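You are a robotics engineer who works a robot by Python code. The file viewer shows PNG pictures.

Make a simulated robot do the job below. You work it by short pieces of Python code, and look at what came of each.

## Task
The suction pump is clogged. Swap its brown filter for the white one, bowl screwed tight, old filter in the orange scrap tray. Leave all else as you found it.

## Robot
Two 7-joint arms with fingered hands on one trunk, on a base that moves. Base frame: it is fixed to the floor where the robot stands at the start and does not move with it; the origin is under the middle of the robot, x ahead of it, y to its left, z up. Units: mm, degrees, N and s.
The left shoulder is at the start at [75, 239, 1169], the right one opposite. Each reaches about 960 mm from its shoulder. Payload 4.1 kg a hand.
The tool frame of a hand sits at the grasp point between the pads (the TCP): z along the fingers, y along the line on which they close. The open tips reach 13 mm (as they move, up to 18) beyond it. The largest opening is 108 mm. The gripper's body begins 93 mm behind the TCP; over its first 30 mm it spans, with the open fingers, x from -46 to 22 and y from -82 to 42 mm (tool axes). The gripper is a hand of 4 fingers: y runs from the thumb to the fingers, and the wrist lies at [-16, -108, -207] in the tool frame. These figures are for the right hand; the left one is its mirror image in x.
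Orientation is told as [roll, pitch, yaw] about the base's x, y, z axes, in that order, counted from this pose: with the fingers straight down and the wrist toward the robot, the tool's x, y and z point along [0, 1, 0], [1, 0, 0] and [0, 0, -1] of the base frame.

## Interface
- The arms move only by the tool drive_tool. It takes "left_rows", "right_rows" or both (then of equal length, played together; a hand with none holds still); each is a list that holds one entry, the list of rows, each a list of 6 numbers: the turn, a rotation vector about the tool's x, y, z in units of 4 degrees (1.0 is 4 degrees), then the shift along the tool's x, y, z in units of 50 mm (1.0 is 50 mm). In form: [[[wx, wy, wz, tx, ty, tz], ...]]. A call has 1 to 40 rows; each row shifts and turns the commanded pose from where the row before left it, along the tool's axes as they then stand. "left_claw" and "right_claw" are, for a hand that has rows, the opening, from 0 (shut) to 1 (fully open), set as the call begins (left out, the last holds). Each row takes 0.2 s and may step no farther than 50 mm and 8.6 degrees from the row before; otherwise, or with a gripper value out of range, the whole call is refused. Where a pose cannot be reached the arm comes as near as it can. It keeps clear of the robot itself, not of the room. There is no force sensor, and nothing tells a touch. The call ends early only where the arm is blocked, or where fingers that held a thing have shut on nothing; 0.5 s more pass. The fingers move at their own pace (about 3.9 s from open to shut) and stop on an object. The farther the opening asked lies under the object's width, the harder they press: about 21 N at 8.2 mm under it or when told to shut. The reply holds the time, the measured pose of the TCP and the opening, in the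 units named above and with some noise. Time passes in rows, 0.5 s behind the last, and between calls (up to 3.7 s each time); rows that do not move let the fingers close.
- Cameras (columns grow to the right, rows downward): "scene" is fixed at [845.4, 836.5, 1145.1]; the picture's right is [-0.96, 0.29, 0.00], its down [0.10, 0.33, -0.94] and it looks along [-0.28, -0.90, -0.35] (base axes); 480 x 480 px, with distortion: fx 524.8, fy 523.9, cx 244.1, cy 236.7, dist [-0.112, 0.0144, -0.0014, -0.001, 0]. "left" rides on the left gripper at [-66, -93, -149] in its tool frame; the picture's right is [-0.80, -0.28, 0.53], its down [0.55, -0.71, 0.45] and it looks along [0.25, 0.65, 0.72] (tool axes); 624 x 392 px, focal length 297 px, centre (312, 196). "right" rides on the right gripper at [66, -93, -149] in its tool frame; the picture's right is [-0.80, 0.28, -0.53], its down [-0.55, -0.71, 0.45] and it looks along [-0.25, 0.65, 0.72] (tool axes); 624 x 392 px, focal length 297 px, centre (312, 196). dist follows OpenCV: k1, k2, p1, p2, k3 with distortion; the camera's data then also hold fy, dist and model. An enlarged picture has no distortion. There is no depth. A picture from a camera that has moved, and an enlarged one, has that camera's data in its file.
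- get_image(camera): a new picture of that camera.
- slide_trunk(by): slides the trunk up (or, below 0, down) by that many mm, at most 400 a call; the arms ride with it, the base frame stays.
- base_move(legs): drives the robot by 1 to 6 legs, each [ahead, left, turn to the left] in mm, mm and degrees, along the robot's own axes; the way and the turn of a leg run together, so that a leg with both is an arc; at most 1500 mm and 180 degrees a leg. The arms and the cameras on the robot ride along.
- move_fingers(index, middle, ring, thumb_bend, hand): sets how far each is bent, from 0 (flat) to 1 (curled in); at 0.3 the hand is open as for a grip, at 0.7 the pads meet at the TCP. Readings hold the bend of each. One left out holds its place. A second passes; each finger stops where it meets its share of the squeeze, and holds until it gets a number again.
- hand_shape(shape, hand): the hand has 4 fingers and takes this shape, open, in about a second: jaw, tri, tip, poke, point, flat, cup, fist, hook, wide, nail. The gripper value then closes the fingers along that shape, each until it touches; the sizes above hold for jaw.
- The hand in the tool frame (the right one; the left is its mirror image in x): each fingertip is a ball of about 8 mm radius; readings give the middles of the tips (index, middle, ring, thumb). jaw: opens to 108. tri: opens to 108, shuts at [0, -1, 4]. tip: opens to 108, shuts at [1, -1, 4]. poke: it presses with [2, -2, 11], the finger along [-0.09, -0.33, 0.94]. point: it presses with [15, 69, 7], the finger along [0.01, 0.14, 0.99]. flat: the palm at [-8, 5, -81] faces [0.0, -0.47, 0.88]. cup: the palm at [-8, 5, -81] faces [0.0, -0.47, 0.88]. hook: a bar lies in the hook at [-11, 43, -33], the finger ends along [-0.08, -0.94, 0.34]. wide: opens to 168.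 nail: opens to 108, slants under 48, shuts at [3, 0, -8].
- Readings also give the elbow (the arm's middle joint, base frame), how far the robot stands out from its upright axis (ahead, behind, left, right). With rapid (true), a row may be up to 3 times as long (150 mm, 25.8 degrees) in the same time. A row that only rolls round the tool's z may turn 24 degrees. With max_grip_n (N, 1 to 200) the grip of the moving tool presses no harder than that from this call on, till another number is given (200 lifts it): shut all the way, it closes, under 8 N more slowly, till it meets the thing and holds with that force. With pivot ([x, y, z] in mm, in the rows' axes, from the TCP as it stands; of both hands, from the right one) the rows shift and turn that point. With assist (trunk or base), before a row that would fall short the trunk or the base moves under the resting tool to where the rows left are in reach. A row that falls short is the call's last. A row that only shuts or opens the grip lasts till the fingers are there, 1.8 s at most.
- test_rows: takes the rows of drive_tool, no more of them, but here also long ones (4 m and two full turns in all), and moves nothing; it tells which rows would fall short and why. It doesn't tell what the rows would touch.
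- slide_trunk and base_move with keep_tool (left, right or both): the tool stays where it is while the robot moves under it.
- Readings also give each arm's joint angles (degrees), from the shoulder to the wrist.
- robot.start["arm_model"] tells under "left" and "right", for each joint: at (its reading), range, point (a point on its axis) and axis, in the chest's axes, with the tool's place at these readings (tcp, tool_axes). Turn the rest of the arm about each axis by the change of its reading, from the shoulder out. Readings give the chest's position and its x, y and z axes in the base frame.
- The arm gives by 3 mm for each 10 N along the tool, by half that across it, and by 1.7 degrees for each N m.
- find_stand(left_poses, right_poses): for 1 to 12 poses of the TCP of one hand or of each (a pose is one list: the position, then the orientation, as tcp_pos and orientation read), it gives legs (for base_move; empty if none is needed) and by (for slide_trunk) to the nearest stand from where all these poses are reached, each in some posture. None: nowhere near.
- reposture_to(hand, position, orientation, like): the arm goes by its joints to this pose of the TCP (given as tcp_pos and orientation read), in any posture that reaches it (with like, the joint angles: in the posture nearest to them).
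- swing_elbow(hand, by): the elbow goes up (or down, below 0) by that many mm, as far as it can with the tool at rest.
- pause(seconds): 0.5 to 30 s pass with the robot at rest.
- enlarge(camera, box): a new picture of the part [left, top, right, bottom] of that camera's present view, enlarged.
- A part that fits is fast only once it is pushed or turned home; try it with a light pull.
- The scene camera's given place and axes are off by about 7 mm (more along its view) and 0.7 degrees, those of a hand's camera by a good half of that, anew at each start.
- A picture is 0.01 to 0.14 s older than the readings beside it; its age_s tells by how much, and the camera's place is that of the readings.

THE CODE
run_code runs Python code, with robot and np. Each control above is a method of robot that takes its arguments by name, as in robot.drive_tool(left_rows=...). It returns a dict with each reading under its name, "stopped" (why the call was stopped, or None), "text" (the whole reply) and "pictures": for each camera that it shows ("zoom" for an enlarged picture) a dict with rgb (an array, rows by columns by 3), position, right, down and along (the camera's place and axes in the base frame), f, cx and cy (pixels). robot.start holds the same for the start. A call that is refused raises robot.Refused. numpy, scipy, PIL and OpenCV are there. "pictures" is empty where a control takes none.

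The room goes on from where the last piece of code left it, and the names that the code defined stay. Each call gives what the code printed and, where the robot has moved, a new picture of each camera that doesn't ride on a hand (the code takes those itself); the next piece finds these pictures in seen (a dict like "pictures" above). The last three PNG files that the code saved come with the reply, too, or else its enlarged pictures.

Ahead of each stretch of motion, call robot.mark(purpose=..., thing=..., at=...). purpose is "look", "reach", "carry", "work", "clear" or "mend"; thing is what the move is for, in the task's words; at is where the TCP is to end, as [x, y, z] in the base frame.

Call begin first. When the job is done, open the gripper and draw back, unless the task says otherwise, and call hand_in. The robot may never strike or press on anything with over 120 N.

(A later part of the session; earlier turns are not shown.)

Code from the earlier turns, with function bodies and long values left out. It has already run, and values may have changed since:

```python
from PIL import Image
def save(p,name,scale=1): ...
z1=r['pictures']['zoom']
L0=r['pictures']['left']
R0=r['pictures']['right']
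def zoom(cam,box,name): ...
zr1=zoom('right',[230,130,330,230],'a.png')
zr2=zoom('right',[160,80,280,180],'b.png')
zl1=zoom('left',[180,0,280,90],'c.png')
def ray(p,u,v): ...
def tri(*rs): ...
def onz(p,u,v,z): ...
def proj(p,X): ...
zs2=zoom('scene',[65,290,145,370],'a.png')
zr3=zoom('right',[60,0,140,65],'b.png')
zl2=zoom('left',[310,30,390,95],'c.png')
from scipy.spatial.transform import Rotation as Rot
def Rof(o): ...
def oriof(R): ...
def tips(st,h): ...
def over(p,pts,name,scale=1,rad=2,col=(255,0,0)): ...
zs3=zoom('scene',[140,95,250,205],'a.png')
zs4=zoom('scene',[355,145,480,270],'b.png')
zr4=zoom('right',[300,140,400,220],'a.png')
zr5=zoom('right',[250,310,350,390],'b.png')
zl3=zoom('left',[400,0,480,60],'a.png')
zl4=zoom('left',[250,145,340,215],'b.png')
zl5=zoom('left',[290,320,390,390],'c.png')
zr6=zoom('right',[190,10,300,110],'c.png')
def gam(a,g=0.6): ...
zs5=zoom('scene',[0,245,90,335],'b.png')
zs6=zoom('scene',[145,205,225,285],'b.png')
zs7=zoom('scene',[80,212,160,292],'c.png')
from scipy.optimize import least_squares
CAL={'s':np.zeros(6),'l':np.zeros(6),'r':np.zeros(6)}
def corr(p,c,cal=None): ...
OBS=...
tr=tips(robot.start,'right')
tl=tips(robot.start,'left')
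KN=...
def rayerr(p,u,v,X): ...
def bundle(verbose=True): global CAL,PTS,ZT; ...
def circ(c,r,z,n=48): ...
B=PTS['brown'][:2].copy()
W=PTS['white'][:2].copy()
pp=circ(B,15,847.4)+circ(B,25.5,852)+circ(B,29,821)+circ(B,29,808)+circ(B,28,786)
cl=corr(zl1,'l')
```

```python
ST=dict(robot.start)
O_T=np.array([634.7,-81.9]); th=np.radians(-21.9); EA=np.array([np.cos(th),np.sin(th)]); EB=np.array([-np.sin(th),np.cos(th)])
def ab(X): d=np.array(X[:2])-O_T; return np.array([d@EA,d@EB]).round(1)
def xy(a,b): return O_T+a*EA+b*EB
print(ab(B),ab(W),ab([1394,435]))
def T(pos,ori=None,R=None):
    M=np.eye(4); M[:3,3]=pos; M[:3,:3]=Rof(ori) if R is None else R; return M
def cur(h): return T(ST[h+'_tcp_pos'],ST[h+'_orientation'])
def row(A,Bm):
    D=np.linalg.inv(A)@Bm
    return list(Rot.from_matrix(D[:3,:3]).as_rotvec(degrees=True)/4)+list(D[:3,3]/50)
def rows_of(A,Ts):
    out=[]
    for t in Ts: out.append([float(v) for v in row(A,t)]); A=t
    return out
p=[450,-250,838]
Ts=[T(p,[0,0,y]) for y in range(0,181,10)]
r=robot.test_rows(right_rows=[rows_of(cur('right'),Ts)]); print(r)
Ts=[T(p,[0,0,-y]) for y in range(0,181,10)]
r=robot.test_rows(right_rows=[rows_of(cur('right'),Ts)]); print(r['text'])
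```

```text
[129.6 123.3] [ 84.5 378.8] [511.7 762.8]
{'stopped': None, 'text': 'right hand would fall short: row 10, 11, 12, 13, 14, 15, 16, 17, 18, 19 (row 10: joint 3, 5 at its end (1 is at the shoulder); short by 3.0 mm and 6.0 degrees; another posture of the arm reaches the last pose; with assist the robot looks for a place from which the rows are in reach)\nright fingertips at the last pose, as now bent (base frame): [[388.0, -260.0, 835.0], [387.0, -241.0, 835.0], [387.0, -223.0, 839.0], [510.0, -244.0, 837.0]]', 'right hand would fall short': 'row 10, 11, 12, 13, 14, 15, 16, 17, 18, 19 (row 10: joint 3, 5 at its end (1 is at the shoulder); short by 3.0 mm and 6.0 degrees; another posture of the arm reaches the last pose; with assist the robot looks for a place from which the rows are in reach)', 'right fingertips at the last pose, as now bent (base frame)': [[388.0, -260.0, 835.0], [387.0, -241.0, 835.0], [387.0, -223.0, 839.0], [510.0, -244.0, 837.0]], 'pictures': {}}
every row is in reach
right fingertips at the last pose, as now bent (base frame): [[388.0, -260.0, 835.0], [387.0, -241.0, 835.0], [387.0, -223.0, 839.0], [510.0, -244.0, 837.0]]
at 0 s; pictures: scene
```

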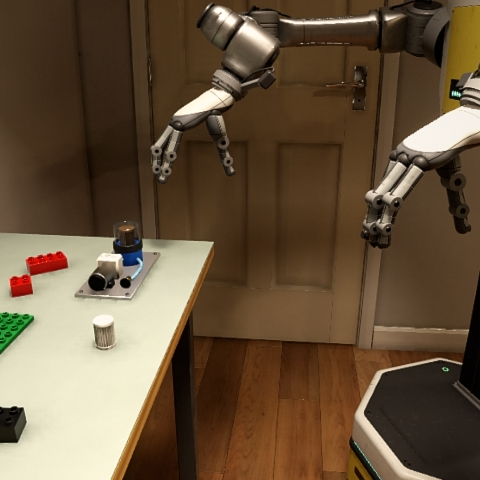

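```python
AM=robot.start['arm_model']
def fk(h,q,allp=False):
    m=AM[h]; M=np.eye(4); P=[]
    for i in range(7):
        a=np.array(m['axis'][i]); a=a/np.linalg.norm(a); p=np.array(m['point'][i])
        P.append((M@np.r_[p,1])[:3])
        R=Rot.from_rotvec(a*np.radians(q[i]-m['at'][i])).as_matrix()
        X=np.eye(4); X[:3,:3]=R; X[:3,3]=p-R@p; M=M@X
    t=np.eye(4); t[:3,3]=m['tcp']; t[:3,:3]=np.array(m['tool_axes']).T
    return (M@t,np.array(P)) if allp else M@t
def base_T(a,b,hd,dz=0):
    M=np.eye(4); M[:2,3]=xy(a,b); M[2,3]=dz; M[:3,:3]=Rot.from_euler('z',hd,degrees=True).as_matrix(); return M
def short(h,Ts,A=None):
    r=robot.test_rows(**{h+'_rows':[rows_of(cur(h) if A is None else A,Ts)]}); return r['text'].split('\n')[0][:200]
for (a,b,hd) in [(-300,380,-22),(-330,400,-22),(-300,300,-15),(-300,430,-30)]:
    Bi=np.linalg.inv(base_T(a,b,hd))
    print('stand',a,b,hd,xy(a,b).round(),'bowl rel',(Bi@np.r_[B,838,1]).round(),'tray',(Bi@np.r_[1394,435,830,1]).round())
    print(' +',short('right',[Bi@T([*B,838],[0,0,hd+y]) for y in range(0,181,10)]))
    print(' -',short('right',[Bi@T([*B,838],[0,0,hd-y]) for y in range(0,301,10)]))
    print(' L',short('left',[Bi@T([*B,900],[0,0,hd-50]),Bi@T([*B,838],[0,0,hd-50]),Bi@T([*B,900],[0,0,hd-50]),Bi@T([1100,400,920],[0,-20,-22]),Bi@T([1394,435,880],[0,-30,-22]),Bi@T([1394,435,825],[0,-30,-22])]))
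```

```text
stand -300 380 -22 [498. 383.] bowl rel [ 430. -256.  838.    1.] tray [811. 384. 830.   1.]
 + right hand would fall short: row 10, 11, 12, 13, 14, 15, 16, 17, 18, 19 (row 10: joint 3, 5 at its end (1 is at the shoulder); short by 3.0 mm and 12.0 degrees; another posture of the arm reaches the 
 - every row is in reach
 L left hand would fall short: row 1, 2, 3, 4 (row 1: joint 4, 6 at its end (1 is at the shoulder); short by 594.0 mm and 49.0 degrees; another posture of the arm reaches the last pose; with assist the r
stand -330 400 -22 [478. 412.] bowl rel [ 460. -276.  838.    1.] tray [841. 364. 830.   1.]
 + right hand would fall short: row 9, 10, 11, 12, 13, 14, 15, 16, 17, 18, 19 (row 9: joint 3, 5 at its end (1 is at the shoulder); short by 2.0 mm and 10.0 degrees; another posture of the arm reaches th
 - every row is in reach
 L left hand would fall short: row 1 (row 1: joint 4, 6 at its end (1 is at the shoulder); short by 612.0 mm and 49.0 degrees; another posture of the arm reaches the last pose; with assist the robot look
stand -300 300 -15 [468. 308.] bowl rel [ 405. -227.  838.    1.] tray [861. 362. 830.   1.]
 + right hand would fall short: row 1, 11, 12, 13, 14, 15, 16, 17, 18, 19 (row 1: joint 4 at its end (1 is at the shoulder); short by 9.0 mm and 0.0 degrees; another posture of the arm reaches the last p
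 - right hand would fall short: row 1, 2, 3, 4 (row 1: joint 4 at its end (1 is at the shoulder); short by 9.0 mm and 0.0 degrees; another posture of the arm reaches the last pose; with assist the robot 
 L left hand would fall short: row 1, 2, 3, 4 (row 1: joint 4, 6 at its end (1 is at the shoulder); short by 572.0 mm and 49.0 degrees; another posture of the arm reaches the last pose; with assist the r
stand -300 430 -30 [517. 429.] bowl rel [ 469. -243.  838.    1.] tray [757. 444. 830.   1.]
 + right hand would fall short: row 11, 12, 13, 14, 15, 16, 17, 18, 19 (row 11: joint 3, 5 at its end (1 is at the shoulder); short by 3.0 mm and 10.0 degrees; another posture of the arm reaches the last
 - every row is in reach
 L left hand would fall short: row 1 (row 1: joint 4, 6 at its end (1 is at the shoulder); short by 578.0 mm and 49.0 degrees; another posture of the arm reaches the last pose; with assist the robot look
at 0 s; pictures: scene
```

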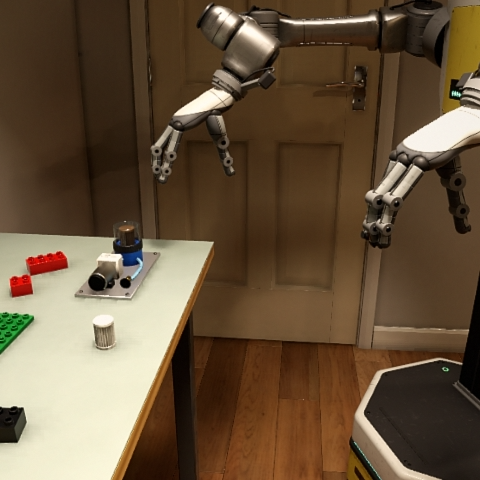

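```python
def ik(h,Tt,q0,it=60,w=0.02):
    lo,hi=np.array(AM[h]['range']).T
    def f(q):
        M=fk(h,q); mid=(lo+hi)/2; s=(q-mid)/((hi-lo)/2)
        return np.r_[M[:3,3]-Tt[:3,3],Rot.from_matrix(M[:3,:3]@Tt[:3,:3].T).as_rotvec(degrees=True)*3,w*(q-q0),1.0*s**4]
    s=least_squares(f,np.clip(q0,lo+.01,hi-.01),bounds=(lo,hi),max_nfev=it)
    return s.x,np.linalg.norm(s.fun[:6])
def both(Ls,Rs):
    r=robot.test_rows(left_rows=[rows_of(cur('left'),Ls)],right_rows=[rows_of(cur('right'),Rs)])
    return [l[:170] for l in r['text'].split('\n') if 'fingertips' not in l]
for (a,b,hd,dz) in [(-290,330,-22,0),(-290,330,-22,100),(-290,330,-22,150),(-290,280,-15,100),(-290,280,-15,0),(-260,300,-22,120)]:
    Bi=np.linalg.inv(base_T(a,b,hd,dz))
    print('stand',a,b,hd,dz,xy(a,b).round(),'bowl rel',(Bi@np.r_[B,838,1]).round(),'tray',(Bi@np.r_[1394,435,830,1]).round())
    print(' +',short('right',[Bi@T([*B,838],[0,0,hd+y]) for y in range(0,181,10)])[:60])
    print(' -',short('right',[Bi@T([*B,838],[0,0,hd-y]) for y in range(0,201,10)])[:120])
    Ls=[cur('left')]+[Bi@t for t in [T([*xy(160,400),910],[0,0,-60]),T([*B,900],[0,0,-80]),T([*B,838],[0,0,-80]),T([*B,900],[0,0,-80]),T([*xy(250,720),920],[0,-20,-30]),T([1394,435,880],[0,-30,-22]),T([1394,435,825],[0,-30,-22]),T([*xy(250,720),920],[0,-20,-30]),T([*W,870],[0,0,-70]),T([*W,812],[0,0,-70])]]
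    Rs=[Bi@T([*xy(130,-80),900],[0,0,30])]*len(Ls)
    print(' L',both(Ls,Rs))
```

```text
stand -290 330 -22 0 [489. 332.] bowl rel [ 420. -206.  838.    1.] tray [801. 434. 830.   1.]
 + right hand would fall short: row 12, 13, 14, 15, 16, 17, 18,
 - every row is in reach
 L ['left hand would fall short: row 2, 3, 4, 5, 6, 10, 11 (row 2: joint 4, 6 at its end (1 is at the shoulder); short by 269.0 mm and 37.0 degrees; another posture of the arm', 'right hand would fall short: row 1, 2, 3, 4, 5, 6, 7, 8, 9, 10, 11 (row 1: joint 7 at its end (1 is at the shoulder); short by 133.0 mm and 15.0 degrees; another posture ']
stand -290 330 -22 100 [489. 332.] bowl rel [ 420. -206.  738.    1.] tray [801. 434. 730.   1.]
 + right hand would fall short: row 14, 15, 16, 17, 18, 19 (row
 - every row is in reach
 L ['left hand would fall short: row 2 (row 2: joint 4, 6 at its end (1 is at the shoulder); short by 285.0 mm and 36.0 degrees; another posture of the arm reaches the last po', 'right hand would fall short: row 1, 2, 3, 4, 5, 6, 7, 8, 9, 10, 11 (row 1: joint 3, 5 at its end (1 is at the shoulder); short by 60.0 mm and 6.0 degrees; another posture']
stand -290 330 -22 150 [489. 332.] bowl rel [ 420. -206.  688.    1.] tray [801. 434. 680.   1.]
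 + right hand would fall short: row 1, 2, 15, 16, 17, 18, 19 (r
 - right hand would fall short: row 1, 2 (row 1: joint 5 at its end (1 is at the shoulder); short by 17.0 mm and 0.0 degree
 L ['every row is in reach']
stand -290 280 -15 100 [470. 286.] bowl rel [ 398. -206.  738.    1.] tray [854. 383. 730.   1.]
 + right hand would fall short: row 14, 15, 16, 17, 18, 19 (row
 - every row is in reach
 L ['left hand would fall short: row 2 (row 2: joint 4, 6 at its end (1 is at the shoulder); short by 288.0 mm and 42.0 degrees; another posture of the arm reaches the last po', 'right hand would fall short: row 1, 2, 3, 4, 5, 6, 7, 8, 9, 10, 11 (row 1: joint 3 at its end (1 is at the shoulder); short by 59.0 mm and 5.0 degrees; another posture of']
stand -290 280 -15 0 [470. 286.] bowl rel [ 398. -206.  838.    1.] tray [854. 383. 830.   1.]
 + right hand would fall short: row 1, 2, 12, 13, 14, 15, 16, 1
 - right hand would fall short: row 1, 2, 3 (row 1: joint 4 at its end (1 is at the shoulder); short by 24.0 mm and 0.0 deg
 L ['left hand would fall short: row 2, 3, 4, 5, 6, 10, 11 (row 2: joint 4, 6 at its end (1 is at the shoulder); short by 273.0 mm and 44.0 degrees; another posture of the arm', 'right hand would fall short: row 1, 2, 3, 4, 5, 6, 7, 8, 9, 10, 11 (row 1: joint 7 at its end (1 is at the shoulder); short by 109.0 mm and 10.0 degrees; another posture ']
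stand -260 300 -22 120 [505. 293.] bowl rel [ 390. -176.  718.    1.] tray [771. 464. 710.   1.]
 + right hand would fall short: row 2, 3, 4, 5, 6, 7, 8, 9, 10,
 - every row is in reach
 L ['left hand would fall short: row 2, 3 (row 2: joint 4, 6 at its end (1 is at the shoulder); short by 283.0 mm and 37.0 degrees; another posture of the arm reaches the last']
at 0 s; pictures: scene
```

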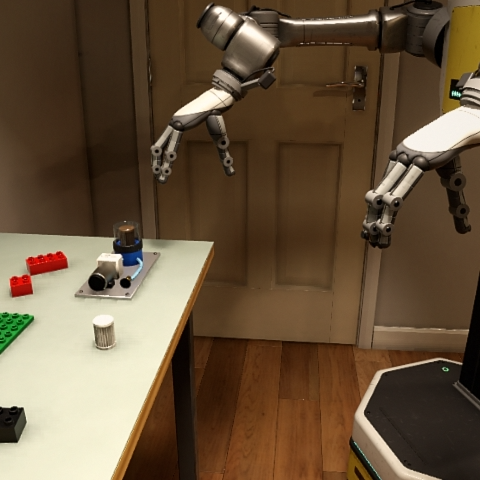

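```python
np.set_printoptions(suppress=True,linewidth=200)
CH=np.eye(4); CH[:3,3]=[5.8,-0.9,1170.7]; CH[:3,:3]=np.array(robot.start['chest axes']).T
def sim(h,Ts,Bs,q0=None):
    q=np.array(AM[h]['at']) if q0 is None else np.array(q0,float); C=Bs@CH; Ci=np.linalg.inv(C)
    for t in Ts:
        q,e=ik(h,Ci@t,q); M,P=fk(h,q,True); el=(C@np.r_[P[3],1])[:3]; wr=(C@np.r_[P[5],1])[:3]
        print(ab(t[:3,3]).round(),t[2,3].round(),oriof(t[:3,:3]).round(),'q',q.round(),'e',round(e,1),'elb',ab(el).round(),el[2].round(),'wr',ab(wr).round(),wr[2].round())
    return q
for st in [(-330,300,-22,140)]:
    Bs=base_T(*st); hd=st[2]
    q=sim('right',[T([*B,840],[0,0,hd+y]) for y in range(0,-181,-30)],Bs)
    q=sim('right',[T([*B,840],[0,0,hd+y]) for y in range(-150,121,30)],Bs,q)
    q=sim('right',[T([*B,840],[0,0,hd+y]) for y in [90,60]]+[T([*xy(100,-80),900],[0,0,30])],Bs,q)
    print()
    sim('left',[T([*xy(160,400),910],[0,0,-60]),T([*B,900],[0,0,-80]),T([*B,838],[0,0,-80]),T([*B,900],[0,0,-80]),T([*xy(250,720),920],[0,-20,-30]),T([1394,435,880],[0,-30,-15]),T([1394,435,825],[0,-30,-15]),T([*xy(250,720),920],[0,-20,-30]),T([*W,870],[0,0,-70]),T([*W,812],[0,0,-70])],Bs)
# boards
cl0=corr(L0,'l')
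def onb(p,u,v,b):
    o,d=ray(p,u,v); t=(b-(o[:2]-O_T)@EB)/(d[:2]@EB); X=o+t*d; return ab(X),X[2].round()
print('board2 bottom',ab(onz(cl0,203.5,72.5,780)),ab(onz(cl0,135,116,780)))
print('board2 right edge top of view',onb(cl0,160,0,856),' board1 left edge',onb(cl0,231,0,630))
print('board2 top left',onb(cl0,67.5,38.5,1276))
cr0=corr(R0,'r'); print('board1 right edge',ab(onz(cr0,320,98,780)),onb(cr0,417,0,215))
print('black brick',ab(onz(cl,290,318,780)),ab(onz(cl,360,232,780)),'red',ab(onz(cl,245,305,780)))
```

```text
[130. 123.] 840.0 [  0.   0. -22.] q [  49.   55.  -81.  124. -162.   74.  -87.] e 0.0 elb [   5. -200.] 1183.0 wr [ 21. 107.] 1047.0
[130. 123.] 840.0 [  0.   0. -52.] q [  53.   46.  -84.  119. -155.   96.  -61.] e 0.0 elb [  42. -149.] 1168.0 wr [ 28. 164.] 1047.0
[130. 123.] 840.0 [  0.   0. -82.] q [  60.   38.  -88.  109. -138.  105.  -33.] e 0.0 elb [ 78. -98.] 1178.0 wr [ 62. 209.] 1047.0
[130. 123.] 840.0 [   0.    0. -112.] q [  65.   35.  -92.   97. -118.  103.   -9.] e 0.0 elb [ 99. -66.] 1194.0 wr [114. 232.] 1047.0
[130. 123.] 840.0 [   0.    0. -142.] q [  66.   34.  -93.   86. -100.   99.    9.] e 0.0 elb [103. -61.] 1201.0 wr [170. 225.] 1047.0
[130. 123.] 840.0 [   0.    0. -172.] q [ 65.  37. -92.  79. -86.  93.  26.] e 0.0 elb [ 96. -78.] 1199.0 wr [215. 191.] 1047.0
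[130. 123.] 840.0 [  0.   0. 158.] q [ 61.  41. -89.  77. -75.  85.  43.] e 0.0 elb [  77. -112.] 1192.0 wr [238. 139.] 1047.0
[130. 123.] 840.0 [   0.    0. -172.] q [ 68.  36. -98.  80. -82.  90.  25.] e 0.0 elb [104. -72.] 1216.0 wr [215. 191.] 1047.0
[130. 123.] 840.0 [   0.    0. -142.] q [  74.   33. -106.   86.  -92.   89.   10.] e 0.0 elb [122. -39.] 1242.0 wr [170. 225.] 1047.0
[130. 123.] 840.0 [   0.    0. -112.] q [  80.   30. -112.   95. -104.   87.   -3.] e 0.0 elb [133. -15.] 1268.0 wr [114. 232.] 1047.0
[130. 123.] 840.0 [  0.   0. -82.] q [  84.   29. -118.  106. -121.   82.  -14.] e 0.0 elb [138.  -5.] 1290.0 wr [ 62. 209.] 1047.0
[130. 123.] 840.0 [  0.   0. -52.] q [  86.   31. -124.  116. -140.   77.  -26.] e 0.0 elb [138. -13.] 1308.0 wr [ 28. 164.] 1047.0
[130. 123.] 840.0 [  0.   0. -22.] q [  86.   38. -127.  123. -161.   67.  -44.] e 0.0 elb [126. -58.] 1320.0 wr [ 21. 107.] 1047.0
[130. 123.] 840.0 [0. 0. 8.] q [  68.   58. -105.  121. -164.   45.  -95.] e 0.0 elb [  44. -192.] 1275.0 wr [44. 55.] 1047.0
[130. 123.] 840.0 [ 0.  0. 38.] q [  77.   57. -116.  112. -155.   15. -121.] e 0.0 elb [  62. -176.] 1317.0 wr [89. 22.] 1047.0
[130. 123.] 840.0 [ 0.  0. 68.] q [  91.   45. -134.  102. -156.  -12. -132.] e 0.0 elb [111. -95.] 1362.0 wr [146.  15.] 1047.0
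[130. 123.] 840.0 [ 0.  0. 98.] q [  96.   33. -144.   94. -163.  -31. -142.] e 0.0 elb [137. -11.] 1374.0 wr [198.  38.] 1047.0
[130. 123.] 840.0 [ 0.  0. 68.] q [  92.   44. -137.  101. -147.  -14. -140.] e 0.0 elb [115. -85.] 1365.0 wr [146.  15.] 1047.0
[130. 123.] 840.0 [ 0.  0. 38.] q [  74.   59. -112.  110. -144.   14. -136.] e 0.0 elb [  50. -190.] 1303.0 wr [89. 22.] 1047.0
[100. -80.] 900.0 [ 0.  0. 30.] q [  93.   81. -141.  111. -149.   -9. -132.] e 0.0 elb [ -49. -259.] 1417.0 wr [  46. -175.] 1107.0

[160. 400.] 910.0 [  0.   0. -60.] q [ 11.  23. -35. 129.  21. -85.  13.] e 0.0 elb [-154.  666.] 964.0 wr [ 85. 480.] 1117.0
[130. 123.] 900.0 [  0.   0. -80.] q [ 28.   0. -57. 106.  16. -80.  15.] e 0.0 elb [-67. 497.] 977.0 wr [ 86. 224.] 1107.0
[130. 123.] 838.0 [  0.   0. -80.] q [ 26.   3. -61.  99.  14. -70.  16.] e 0.0 elb [-76. 512.] 971.0 wr [ 86. 224.] 1045.0
[130. 123.] 900.0 [  0.   0. -80.] q [ 31.   4. -61. 106.  18. -79.  21.] e 0.0 elb [-45. 514.] 988.0 wr [ 86. 224.] 1107.0
[250. 720.] 920.0 [  0. -20. -30.] q [ -4.  39.  -3. 115.  29. -48.  12.] e 0.0 elb [-252.  778.] 1011.0 wr [ 82. 760.] 1078.0
[512. 763.] 880.0 [ -0. -30. -15.] q [ 33.  22.  -0.  53.  13. -21.   9.] e 0.0 elb [-10. 658.] 1038.0 wr [314. 755.] 1005.0
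[512. 763.] 825.0 [ -0. -30. -15.] q [ 37.  21.  -2.  39.  17. -10.   6.] e 0.0 elb [  7. 646.] 1048.0 wr [314. 755.] 950.0
[250. 720.] 920.0 [  0. -20. -30.] q [ -4.  41.  -5. 115.  28. -46.  15.] e 0.0 elb [-253.  788.] 1020.0 wr [ 82. 760.] 1078.0
[ 84. 379.] 870.0 [  0.   0. -70.] q [  5.  28. -45. 133.  18. -77.  10.] e 0.0 elb [-203.  697.] 966.0 wr [ 24. 470.] 1077.0
[ 84. 379.] 812.0 [  0.   0. -70.] q [  2.  28. -46. 125.  16. -67.   8.] e 0.0 elb [-224.  695.] 962.0 wr [ 24. 470.] 1019.0
board2 bottom [404.9 856. ] [ 415.8 1226.5]
board2 right edge top of view (array([508.3, 856. ]), np.float64(958.0))  board1 left edge (array([393.8, 630. ]), np.float64(887.0))
board2 top left (array([ 571.2, 1276. ]), np.float64(1038.0))
board1 right edge [359.3 214.8] (array([441., 215.]), np.float64(970.0))
black brick [327.7 745.7] [376.1 696.3] red [377.8 800. ]
at 0 s; pictures: none, as the robot has not moved
```

```python
def segd(p0,p1,q0,q1):
    t=np.linspace(0,1,40)[:,None]; P=p0+(p1-p0)*t; d=(q1-q0)/np.linalg.norm(q1-q0)
    return np.linalg.norm(np.cross(P-q0,d),axis=1).min().round()
CAM=np.array([845.4,836.5,1145.1]); PB=np.r_[B,820]
from scipy.spatial.transform import Slerp
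def interp(A,Bm,n,ease=False):
    s=Slerp([0,1],Rot.from_matrix([A[:3,:3],Bm[:3,:3]])); out=[]
    for i in range(1,n+1):
        t=i/n
        if ease: t=0.5-0.5*np.cos(np.pi*t)
        out.append(T(A[:3,3]*(1-t)+Bm[:3,3]*t,R=s(min(t,1)).as_matrix()))
    return out
for st in [(-300,300,-22,130),(-300,260,-22,130),(-310,300,-22,170)]:
  Bs=base_T(*st); C=Bs@CH; Ci=np.linalg.inv(C)
  for (a,b,z,yaw) in [(100,480,960,-75),(100,480,1050,-75),(40,470,950,-90),(20,470,900,-100),(200,500,1050,-50),(0,470,1000,-100),(100,480,880,-75),(130,123,842,-80),(130,123,870,-100),(130,123,870,-60)]:
    q=np.array(AM['left']['at'])
    for t in interp(Bs@cur('left'),T([*xy(a,b),z],[0,0,yaw]),4): q,e=ik('left',Ci@t,q)
    M,P=fk('left',q,True); Pw=(C@np.c_[P,np.ones(7)].T).T[:,:3]; tc=(C@M)[:3,3]
    print(st,(a,b,z,yaw),q.round(),round(e,1),'elb',ab(Pw[3]),Pw[3][2].round(),'clear',segd(Pw[1],Pw[3],PB,CAM),segd(Pw[3],Pw[5],PB,CAM),segd(Pw[5],tc,PB,CAM))
```

```text
(-300, 300, -22, 130) (100, 480, 960, -75) [   3.    6.   -4.  144.   37. -115.  -22.] 13.4 elb [-177.6  573.1] 922.0 clear 158.0 43.0 96.0
(-300, 300, -22, 130) (100, 480, 1050, -75) [  18.   26.   -2.  144.   69. -115.    6.] 42.0 elb [-74.7 692.3] 983.0 clear 39.0 19.0 143.0
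(-300, 300, -22, 130) (40, 470, 950, -90) [  -1.   12.   -4.  144.   56. -115.  -26.] 34.9 elb [-204.2  615.6] 926.0 clear 169.0 32.0 50.0
(-300, 300, -22, 130) (20, 470, 900, -100) [  -9.    6.   -5.  144.   48. -115.  -45.] 13.1 elb [-262.4  575.9] 920.0 clear 219.0 44.0 30.0
(-300, 300, -22, 130) (200, 500, 1050, -50) [ 22.  43. -22. 143.  43. -97.  33.] 0.0 elb [-58.9 776.3] 1049.0 clear 10.0 40.0 212.0
(-300, 300, -22, 130) (0, 470, 1000, -100) [   5.   23.    1.  144.   86. -115.  -18.] 63.5 elb [-164.5  688.2] 953.0 clear 119.0 10.0 33.0
(-300, 300, -22, 130) (100, 480, 880, -75) [ -7.  19. -16. 139.  34. -91. -20.] 0.0 elb [-248.1  651.5] 935.0 clear 192.0 26.0 79.0
(-300, 300, -22, 130) (130, 123, 842, -80) [ 21.  -0. -60. 103.  10. -76.  13.] 0.0 elb [-80.9 499.7] 946.0 clear 84.0 63.0 21.0
(-300, 300, -22, 130) (130, 123, 870, -100) [ 27.   2. -57. 106.  29. -78.  -4.] 0.0 elb [-39.4 509.6] 965.0 clear 38.0 29.0 47.0
(-300, 300, -22, 130) (130, 123, 870, -60) [ 19.  -4. -63. 104.  -5. -84.  33.] 0.0 elb [-92.7 475.9] 945.0 clear 100.0 88.0 47.0
(-300, 260, -22, 130) (100, 480, 960, -75) [   2.   10.    3.  144.   45. -115.  -23.] 11.3 elb [-182.4  562.4] 925.0 clear 165.0 49.0 95.0
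(-300, 260, -22, 130) (100, 480, 1050, -75) [  15.   28.    6.  144.   73. -115.    1.] 36.8 elb [-97.7 671.8] 983.0 clear 60.0 4.0 140.0
(-300, 260, -22, 130) (40, 470, 950, -90) [  -3.   15.    4.  144.   63. -115.  -30.] 30.7 elb [-215.9  600.4] 931.0 clear 183.0 42.0 47.0
(-300, 260, -22, 130) (20, 470, 900, -100) [ -10.   10.    2.  144.   55. -115.  -47.] 10.3 elb [-267.7  564.8] 925.0 clear 230.0 49.0 28.0
(-300, 260, -22, 130) (200, 500, 1050, -50) [ 19.  53. -20. 143.  48. -87.  33.] 0.0 elb [-87.4 788.9] 1091.0 clear 11.0 11.0 212.0
(-300, 260, -22, 130) (0, 470, 1000, -100) [ -1.  47.  -1. 144.  94. -91. -25.] 56.3 elb [-201.6  777.9] 1040.0 clear 113.0 35.0 31.0
(-300, 260, -22, 130) (100, 480, 880, -75) [ -8.  28. -13. 139.  42. -85. -19.] 0.0 elb [-255.   668.8] 958.0 clear 195.0 30.0 79.0
(-300, 260, -22, 130) (130, 123, 842, -80) [ 17.   3. -57. 109.  11. -77.   9.] 0.0 elb [-99.7 484.1] 938.0 clear 107.0 77.0 21.0
(-300, 260, -22, 130) (130, 123, 870, -100) [ 24.   6. -54. 111.  30. -80.  -7.] 0.0 elb [-53.4 497.5] 956.0 clear 55.0 42.0 47.0
(-300, 260, -22, 130) (130, 123, 870, -60) [ 15.  -1. -59. 110.  -5. -85.  28.] 0.0 elb [-113.3  458.6] 935.0 clear 125.0 105.0 47.0
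(-310, 300, -22, 170) (100, 480, 960, -75) [  -2.   16.  -12.  142.   36. -100.  -18.] 0.0 elb [-224.6  633.7] 969.0 clear 177.0 67.0 88.0
(-310, 300, -22, 170) (100, 480, 1050, -75) [  12.   18.   -4.  144.   54. -115.   -5.] 26.5 elb [-125.5  647.6] 990.0 clear 84.0 35.0 135.0
(-310, 300, -22, 170) (40, 470, 950, -90) [  -7.    2.   -5.  144.   39. -115.  -41.] 8.4 elb [-254.   545.7] 957.0 clear 224.0 87.0 33.0
(-310, 300, -22, 170) (20, 470, 900, -100) [ -13.   13.  -12.  141.   45. -102.  -46.] 0.0 elb [-297.6  618.1] 970.0 clear 238.0 66.0 19.0
(-310, 300, -22, 170) (200, 500, 1050, -50) [ 21.  47. -28. 139.  38. -87.  33.] 0.0 elb [-84.7 794.9] 1098.0 clear 17.0 17.0 212.0
(-310, 300, -22, 170) (0, 470, 1000, -100) [  -1.   18.   -2.  144.   72. -115.  -28.] 46.0 elb [-212.1  654.5] 976.0 clear 161.0 55.0 27.0
(-310, 300, -22, 170) (100, 480, 880, -75) [ -6.  31. -25. 133.  35. -75. -13.] 0.0 elb [-249.4  722.2] 1005.0 clear 173.0 33.0 79.0
(-310, 300, -22, 170) (130, 123, 842, -80) [ 23.   3. -64.  98.  12. -67.  17.] 0.0 elb [-73.6 516.9] 992.0 clear 65.0 63.0 21.0
(-310, 300, -22, 170) (130, 123, 870, -100) [ 28.   4. -59. 100.  30. -71.  -5.] 0.0 elb [-44.5 520.3] 1006.0 clear 41.0 41.0 47.0
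(-310, 300, -22, 170) (130, 123, 870, -60) [ 20.  -2. -64.  99.  -4. -77.  36.] 0.0 elb [-96.1 490.2] 986.0 clear 95.0 93.0 47.0
at 0 s; pictures: none, as the robot has not moved
```

```python
print('legs',ab(onz(cl0,334,256,0)),ab(onz(cl0,566,222,0)),ab(onz(cl0,515,105,0)))
def path(A,Ws,vmm=30,vdeg=8,blend=0.35,ramp=2.0):
    """smooth rows through waypoints (corners rounded), eased at both ends"""
    Ts=[A]+list(Ws)
    seg=[max(np.linalg.norm(b[:3,3]-a[:3,3])/(vmm[i] if np.ndim(vmm) else vmm),np.degrees(Rot.from_matrix(a[:3,:3].T@b[:3,:3]).magnitude())/vdeg,1e-3) for i,(a,b) in enumerate(zip(Ts,Ts[1:]))]
    cs=np.r_[0,np.cumsum(seg)]; S=cs[-1]; P=np.array([t[:3,3] for t in Ts]); sl=Slerp(cs,Rot.from_matrix([t[:3,:3] for t in Ts]))
    lin=lambda s:np.array([np.interp(s,cs,P[:,k]) for k in range(3)])
    def pos(s):
        for i in range(1,len(Ts)-1):
            w=blend*min(seg[i-1],seg[i])
            if w>0 and abs(s-cs[i])<w:
                u=(s-cs[i]+w)/(2*w); return (1-u)**2*lin(cs[i]-w)+2*u*(1-u)*P[i]+u*u*lin(cs[i]+w)
        return lin(s)
    n=1
    while True:
        w=np.minimum(1,np.minimum(np.arange(1,n+1),np.arange(n,0,-1))/(ramp+0.5))
        if w.sum()>=S: break
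        n+=1
    ss=np.minimum(np.cumsum(w)/w.sum()*S,S)
    return [T(pos(s),R=sl(s).as_matrix()) for s in ss]
CMD={'left':cur('left'),'right':cur('right')}
def upd(r,show=('right',)):
    ST.update({k:v for k,v in r.items() if k not in('pictures','text')})
    for h in show: print(h,ST[h+'_tcp_pos'],ST[h+'_orientation'],'open',ST[h+'_opening'],'q',ST[h+'_joint angles'],'tips',ST[h+'_fingertips'])
    print('t',ST['time_s'],'stopped',r['stopped'],'chest',ST['chest position'])
    return r
def drive(h,Ts,claw=None,show=True,**kw):
    a={h+'_rows':[rows_of(CMD[h],Ts)]}
    if claw is not None: a[h+'_claw']=claw
    r=robot.drive_tool(**a,**kw); CMD[h]=Ts[-1].copy(); upd(r,(h,) if show else ())
    if r['stopped'] or 'short' in r['text']: print(r['text'])
    return r
STAND=(-300,300,-22,130); Bs=base_T(*STAND); Bi=np.linalg.inv(Bs)
pre=Bi@T([*B,905],[0,0,-22-178]); print(pre[:3,3])
mid=T((cur('right')[:3,3]+pre[:3,3])/2+[-30,0,0],[0,0,-89])
Ts=path(cur('right'),[mid,pre]); print(len(Ts))
more=[Bi@T([*B,840],[0,0,-22+y]) for y in (-178,-150,-120,-90,-60,-30,0,22)]+[Bi@T([*B,900],[0,0,0]),Bi@T([*xy(100,-80),910],[0,0,0])]
print(short('right',Ts+more))
```

```text
legs [ 67.2 836.1] [47.5 42.6] [544.5  39.1]
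[ 429.90579479 -175.97131809  775.        ]
24
every row is in reach
at 0 s; pictures: scene
```

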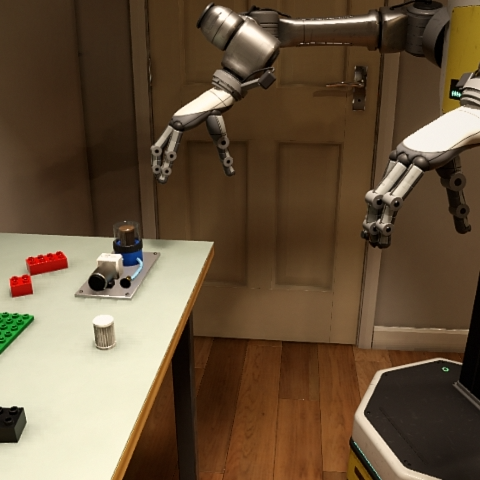

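```python
robot.mark(purpose='reach',thing='filter bowl of the suction pump',at=[float(B[0]),float(B[1]),840.0])
A0=cur('right')
upd(robot.slide_trunk(by=130))
upd(robot.hand_shape(shape='tri',hand='right'))
up=np.eye(4); up[2,3]=130
CMD['right']=cur('right')
r=drive('right',path(CMD['right'],[up@mid,up@pre]),claw=0.66)
print(r['text'])
```

```text
right [671.7, -36.6, 1055.7] [-0.1, 0.1, 0.1] open 107.7 q [79.3, 40.1, -68.9, 92.1, -127.4, 77.4, -109.5] tips [[8.1, 61.0, 4.0], [-9.1, 62.3, 3.8], [-27.4, 62.0, 0.3], [-6.3, -61.3, 1.9]]
t 2.2 stopped None chest [6.0, 1.4, 1299.6]
right [672.5, -38.3, 1057.4] [-0.1, 0.1, 0.1] open 105.6 q [79.3, 40.2, -68.9, 92.1, -127.4, 77.4, -109.4] tips [[10.5, 60.6, 3.9], [-9.1, 62.3, 3.8], [-26.5, -6.4, -56.3], [-6.3, -61.3, 1.9]]
t 3.1 stopped None chest [5.7, 1.4, 1299.7]
right [430.1, -174.3, 906.0] [-0.1, 0.0, -178.1] open 70.9 q [69.6, 48.3, -93.7, 93.3, -69.0, 83.3, 50.1] tips [[9.2, 42.7, 3.9], [-9.8, 42.7, 4.4], [-26.9, -8.4, -59.0], [-5.3, -42.6, 2.9]]
t 8.8 stopped None chest [4.9, 0.4, 1298.1]
time_s: 8.8
left_tcp_pos: [486.4, 346.4, 1068.0]
left_orientation: [-0.1, 0.1, 0.0]
left_opening: 107.8
left_shape: jaw
left_bend: [0.3, 0.3, 0.3, 0.3]
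left_fingertips: [[-9.2, 61.3, 4.2], [9.9, 62.2, 4.5], [27.4, 61.3, 0.1], [6.9, -61.3, 1.4]]
left_joint angles: [13.9, 35.8, 2.3, 144.3, 34.7, -113.4, 32.4]
left_elbow: [192.1, 460.0, 1006.3]
right_tcp_pos: [430.1, -174.3, 906.0]
right_orientation: [-0.1, 0.0, -178.1]
right_opening: 70.9
right_shape: tri
right_bend: [0.44, 0.44, 0.95, 0.44]
right_fingertips: [[9.2, 42.7, 3.9], [-9.8, 42.7, 4.4], [-26.9, -8.4, -59.0], [-5.3, -42.6, 2.9]]
right_joint angles: [69.6, 48.3, -93.7, 93.3, -69.0, 83.3, 50.1]
right_elbow: [409.6, -433.7, 1246.7]
right joints allow a turn about the tool's z of: [100.0, -190.0]
trunk travel left (down, up): [-805.0, 135.0]
robot x, y, heading: [-1.1, 1.9, -0.0]
stands out: [639.0, 289.0, 538.0, 516.0]
chest position: [4.9, 0.4, 1298.1]
chest axes: [[1.0, -0.0001, -0.0036], [0.0001, 1.0, -0.0004], [0.0036, 0.0004, 1.0]]
at 9 s; pictures: scene
```

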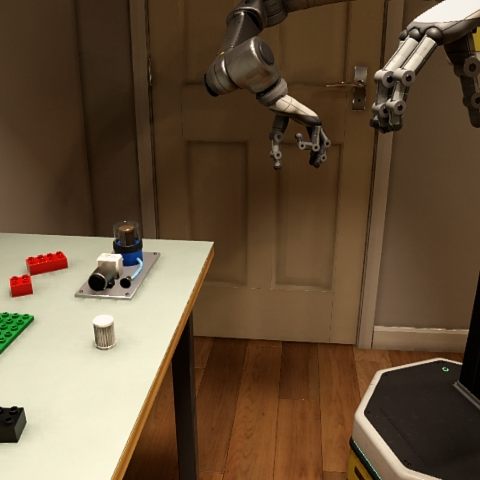

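```python
d=xy(-300,300); hd=np.radians(-22)
v=Rot.from_euler('z',-hd/2).as_matrix()[:2,:2]@d/np.sinc(hd/2/np.pi); print(d,v)
r=upd(robot.base_move(legs=[[float(v[0]),float(v[1]),-22.0]]),('right','left')); print(ST['robot x, y, heading'],ab(ST['robot x, y, heading']))
r=robot.get_image(camera='right'); R1=r['pictures']['right']; print(r['text'][:300], list(r.keys()))
def bowlpts(B=B,dz=0): return circ(B,13,847.4)+circ(B,22,851+dz)+circ(B,25,823+dz)+circ(B,25,811+dz)
over(corr(R1,'r'),bowlpts(),'a.png',2,1)
L1=robot.get_image(camera='left')['pictures']['left']; save(L1,'b.png',2)
```

```text
[468.2454586  308.34721094] [403.27988336 394.44611702]
right [799.1, -18.7, 905.2] [-0.1, 0.1, 159.9] open 70.9 q [69.6, 48.4, -93.7, 93.5, -69.0, 83.3, 50.2] tips [[9.2, 42.7, 3.9], [-9.8, 42.7, 4.4], [-26.9, -8.4, -59.0], [-5.3, -42.6, 2.9]]
left [1048.2, 439.5, 1070.6] [0.0, 0.1, -22.2] open 107.8 q [13.9, 35.8, 2.4, 144.4, 34.7, -113.5, 32.4] tips [[-9.2, 61.3, 4.2], [9.9, 62.2, 4.5], [27.4, 61.3, 0.1], [6.9, -61.3, 1.4]]
t 12.1 stopped None chest [470.1, 301.1, 1297.3]
[467.6, 301.4, -22.1] [-298.   293.3]
taken ['stopped', 'text', 'taken', 'pictures']
at 12 s; pictures: scene, a.png, b.png
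```

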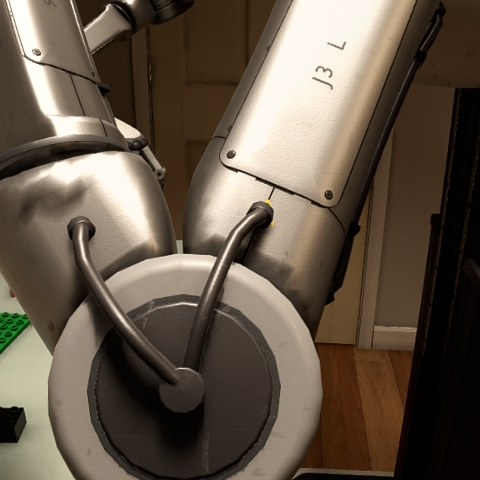

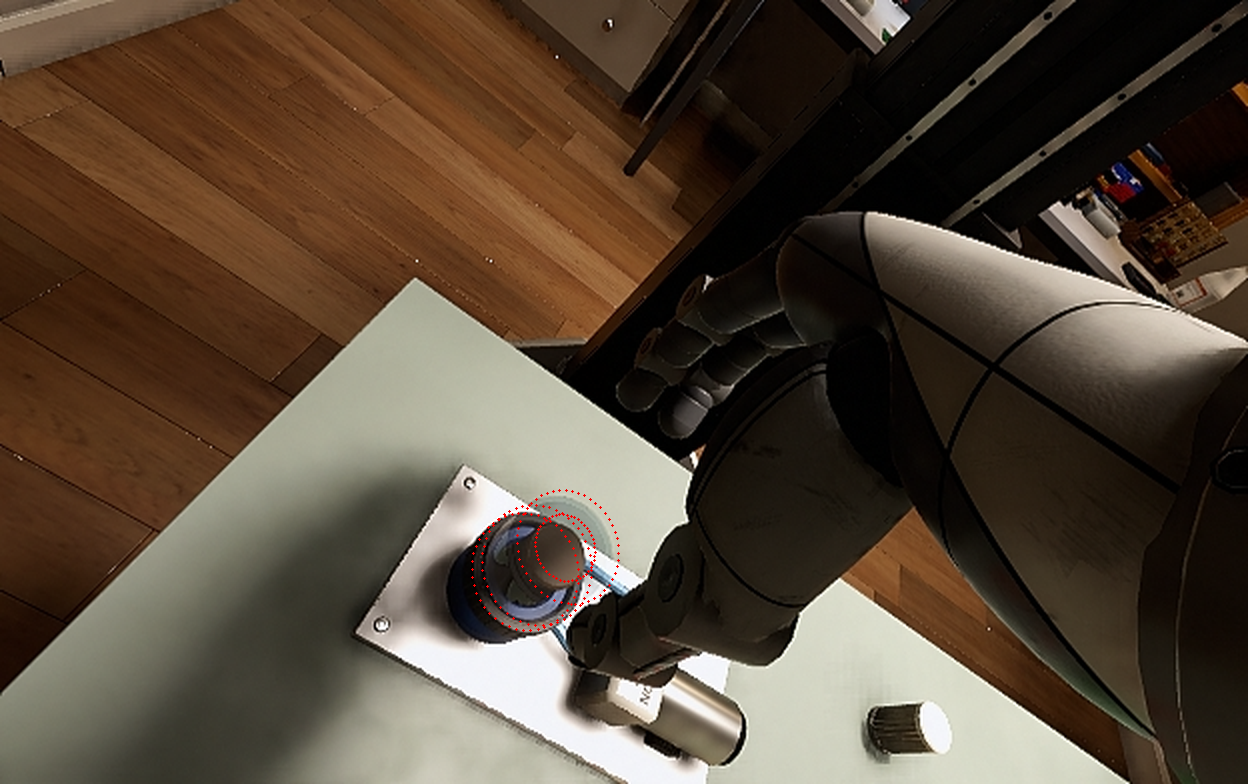

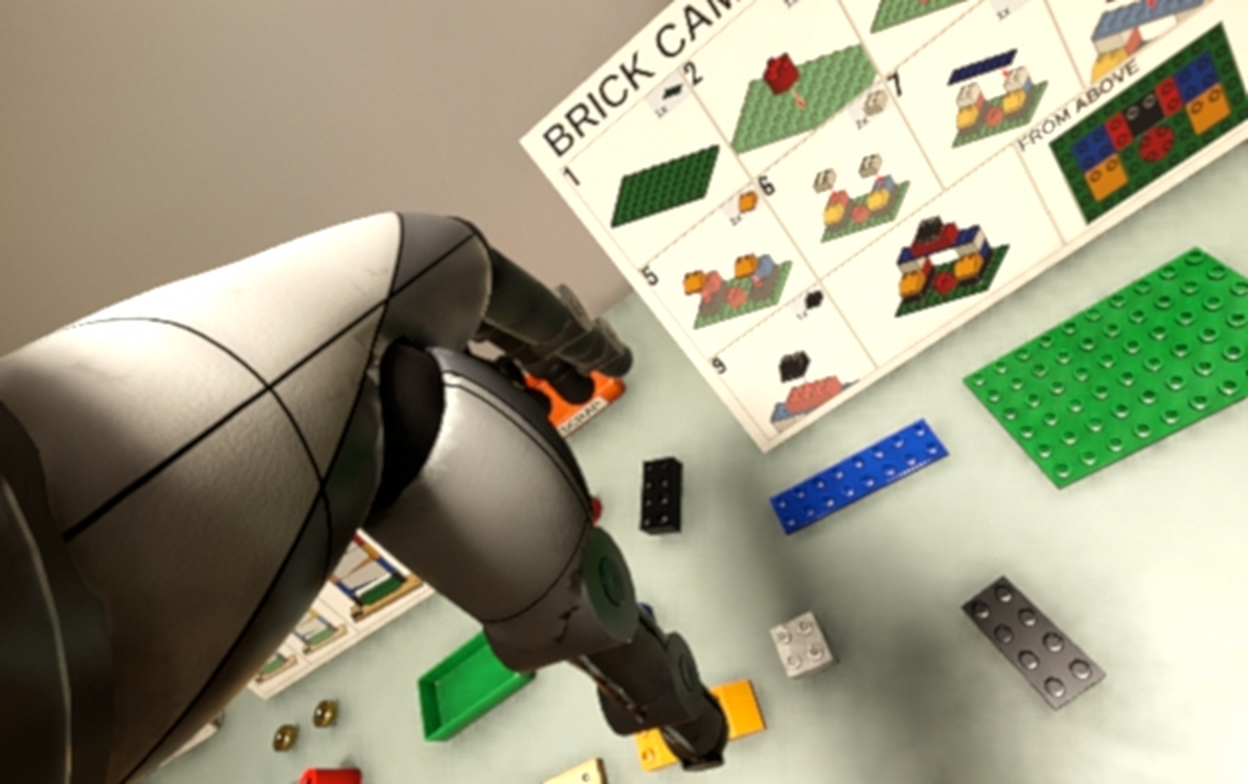

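```python
ps=[robot.get_image(camera='right')['pictures']['right'] for i in range(4)]
for p in ps: print(p['position'],p['along'])
for p in (R0,zr1,zr2,zr3,zr4): print(p['position'],p['along'])
zr7=zoom('right',[170,225,330,325],'a.png'); over(corr(zr7,'r'),bowlpts(),'a.png',2,1)
zr8=zoom('right',[170,125,370,250],'b.png'); over(corr(zr8,'r'),tips(ST,'right'),'b.png',2,2)
zr9=zoom('right',[410,330,510,392],'c.png')
```

```text
[ 865.7 -113.1 1054.9] [-0.5247  0.4574 -0.718 ]
[ 865.7 -113.1 1054.9] [-0.5247  0.4574 -0.718 ]
[ 865.7 -113.1 1054.9] [-0.5247  0.4574 -0.718 ]
[ 865.7 -113.1 1054.9] [-0.5247  0.4574 -0.718 ]
[ 581.3   27.6 1077.9] [ 0.6488 -0.2503 -0.7187]
[ 581.3   27.6 1077.9] [ 0.6488 -0.2503 -0.7187]
[ 581.3   27.6 1077.9] [ 0.6488 -0.2503 -0.7187]
[ 581.3   27.6 1077.9] [ 0.6488 -0.2503 -0.7187]
[ 581.3   27.6 1077.9] [ 0.6488 -0.2503 -0.7187]
a.png 3.90 times; it has an f, cx and cy of its own (392, 624, 3)
b.png 3.12 times; it has an f, cx and cy of its own (392, 624, 3)
c.png 6.24 times; it has an f, cx and cy of its own (392, 624, 3)
at 12 s; pictures: a.png, b.png, c.png
```

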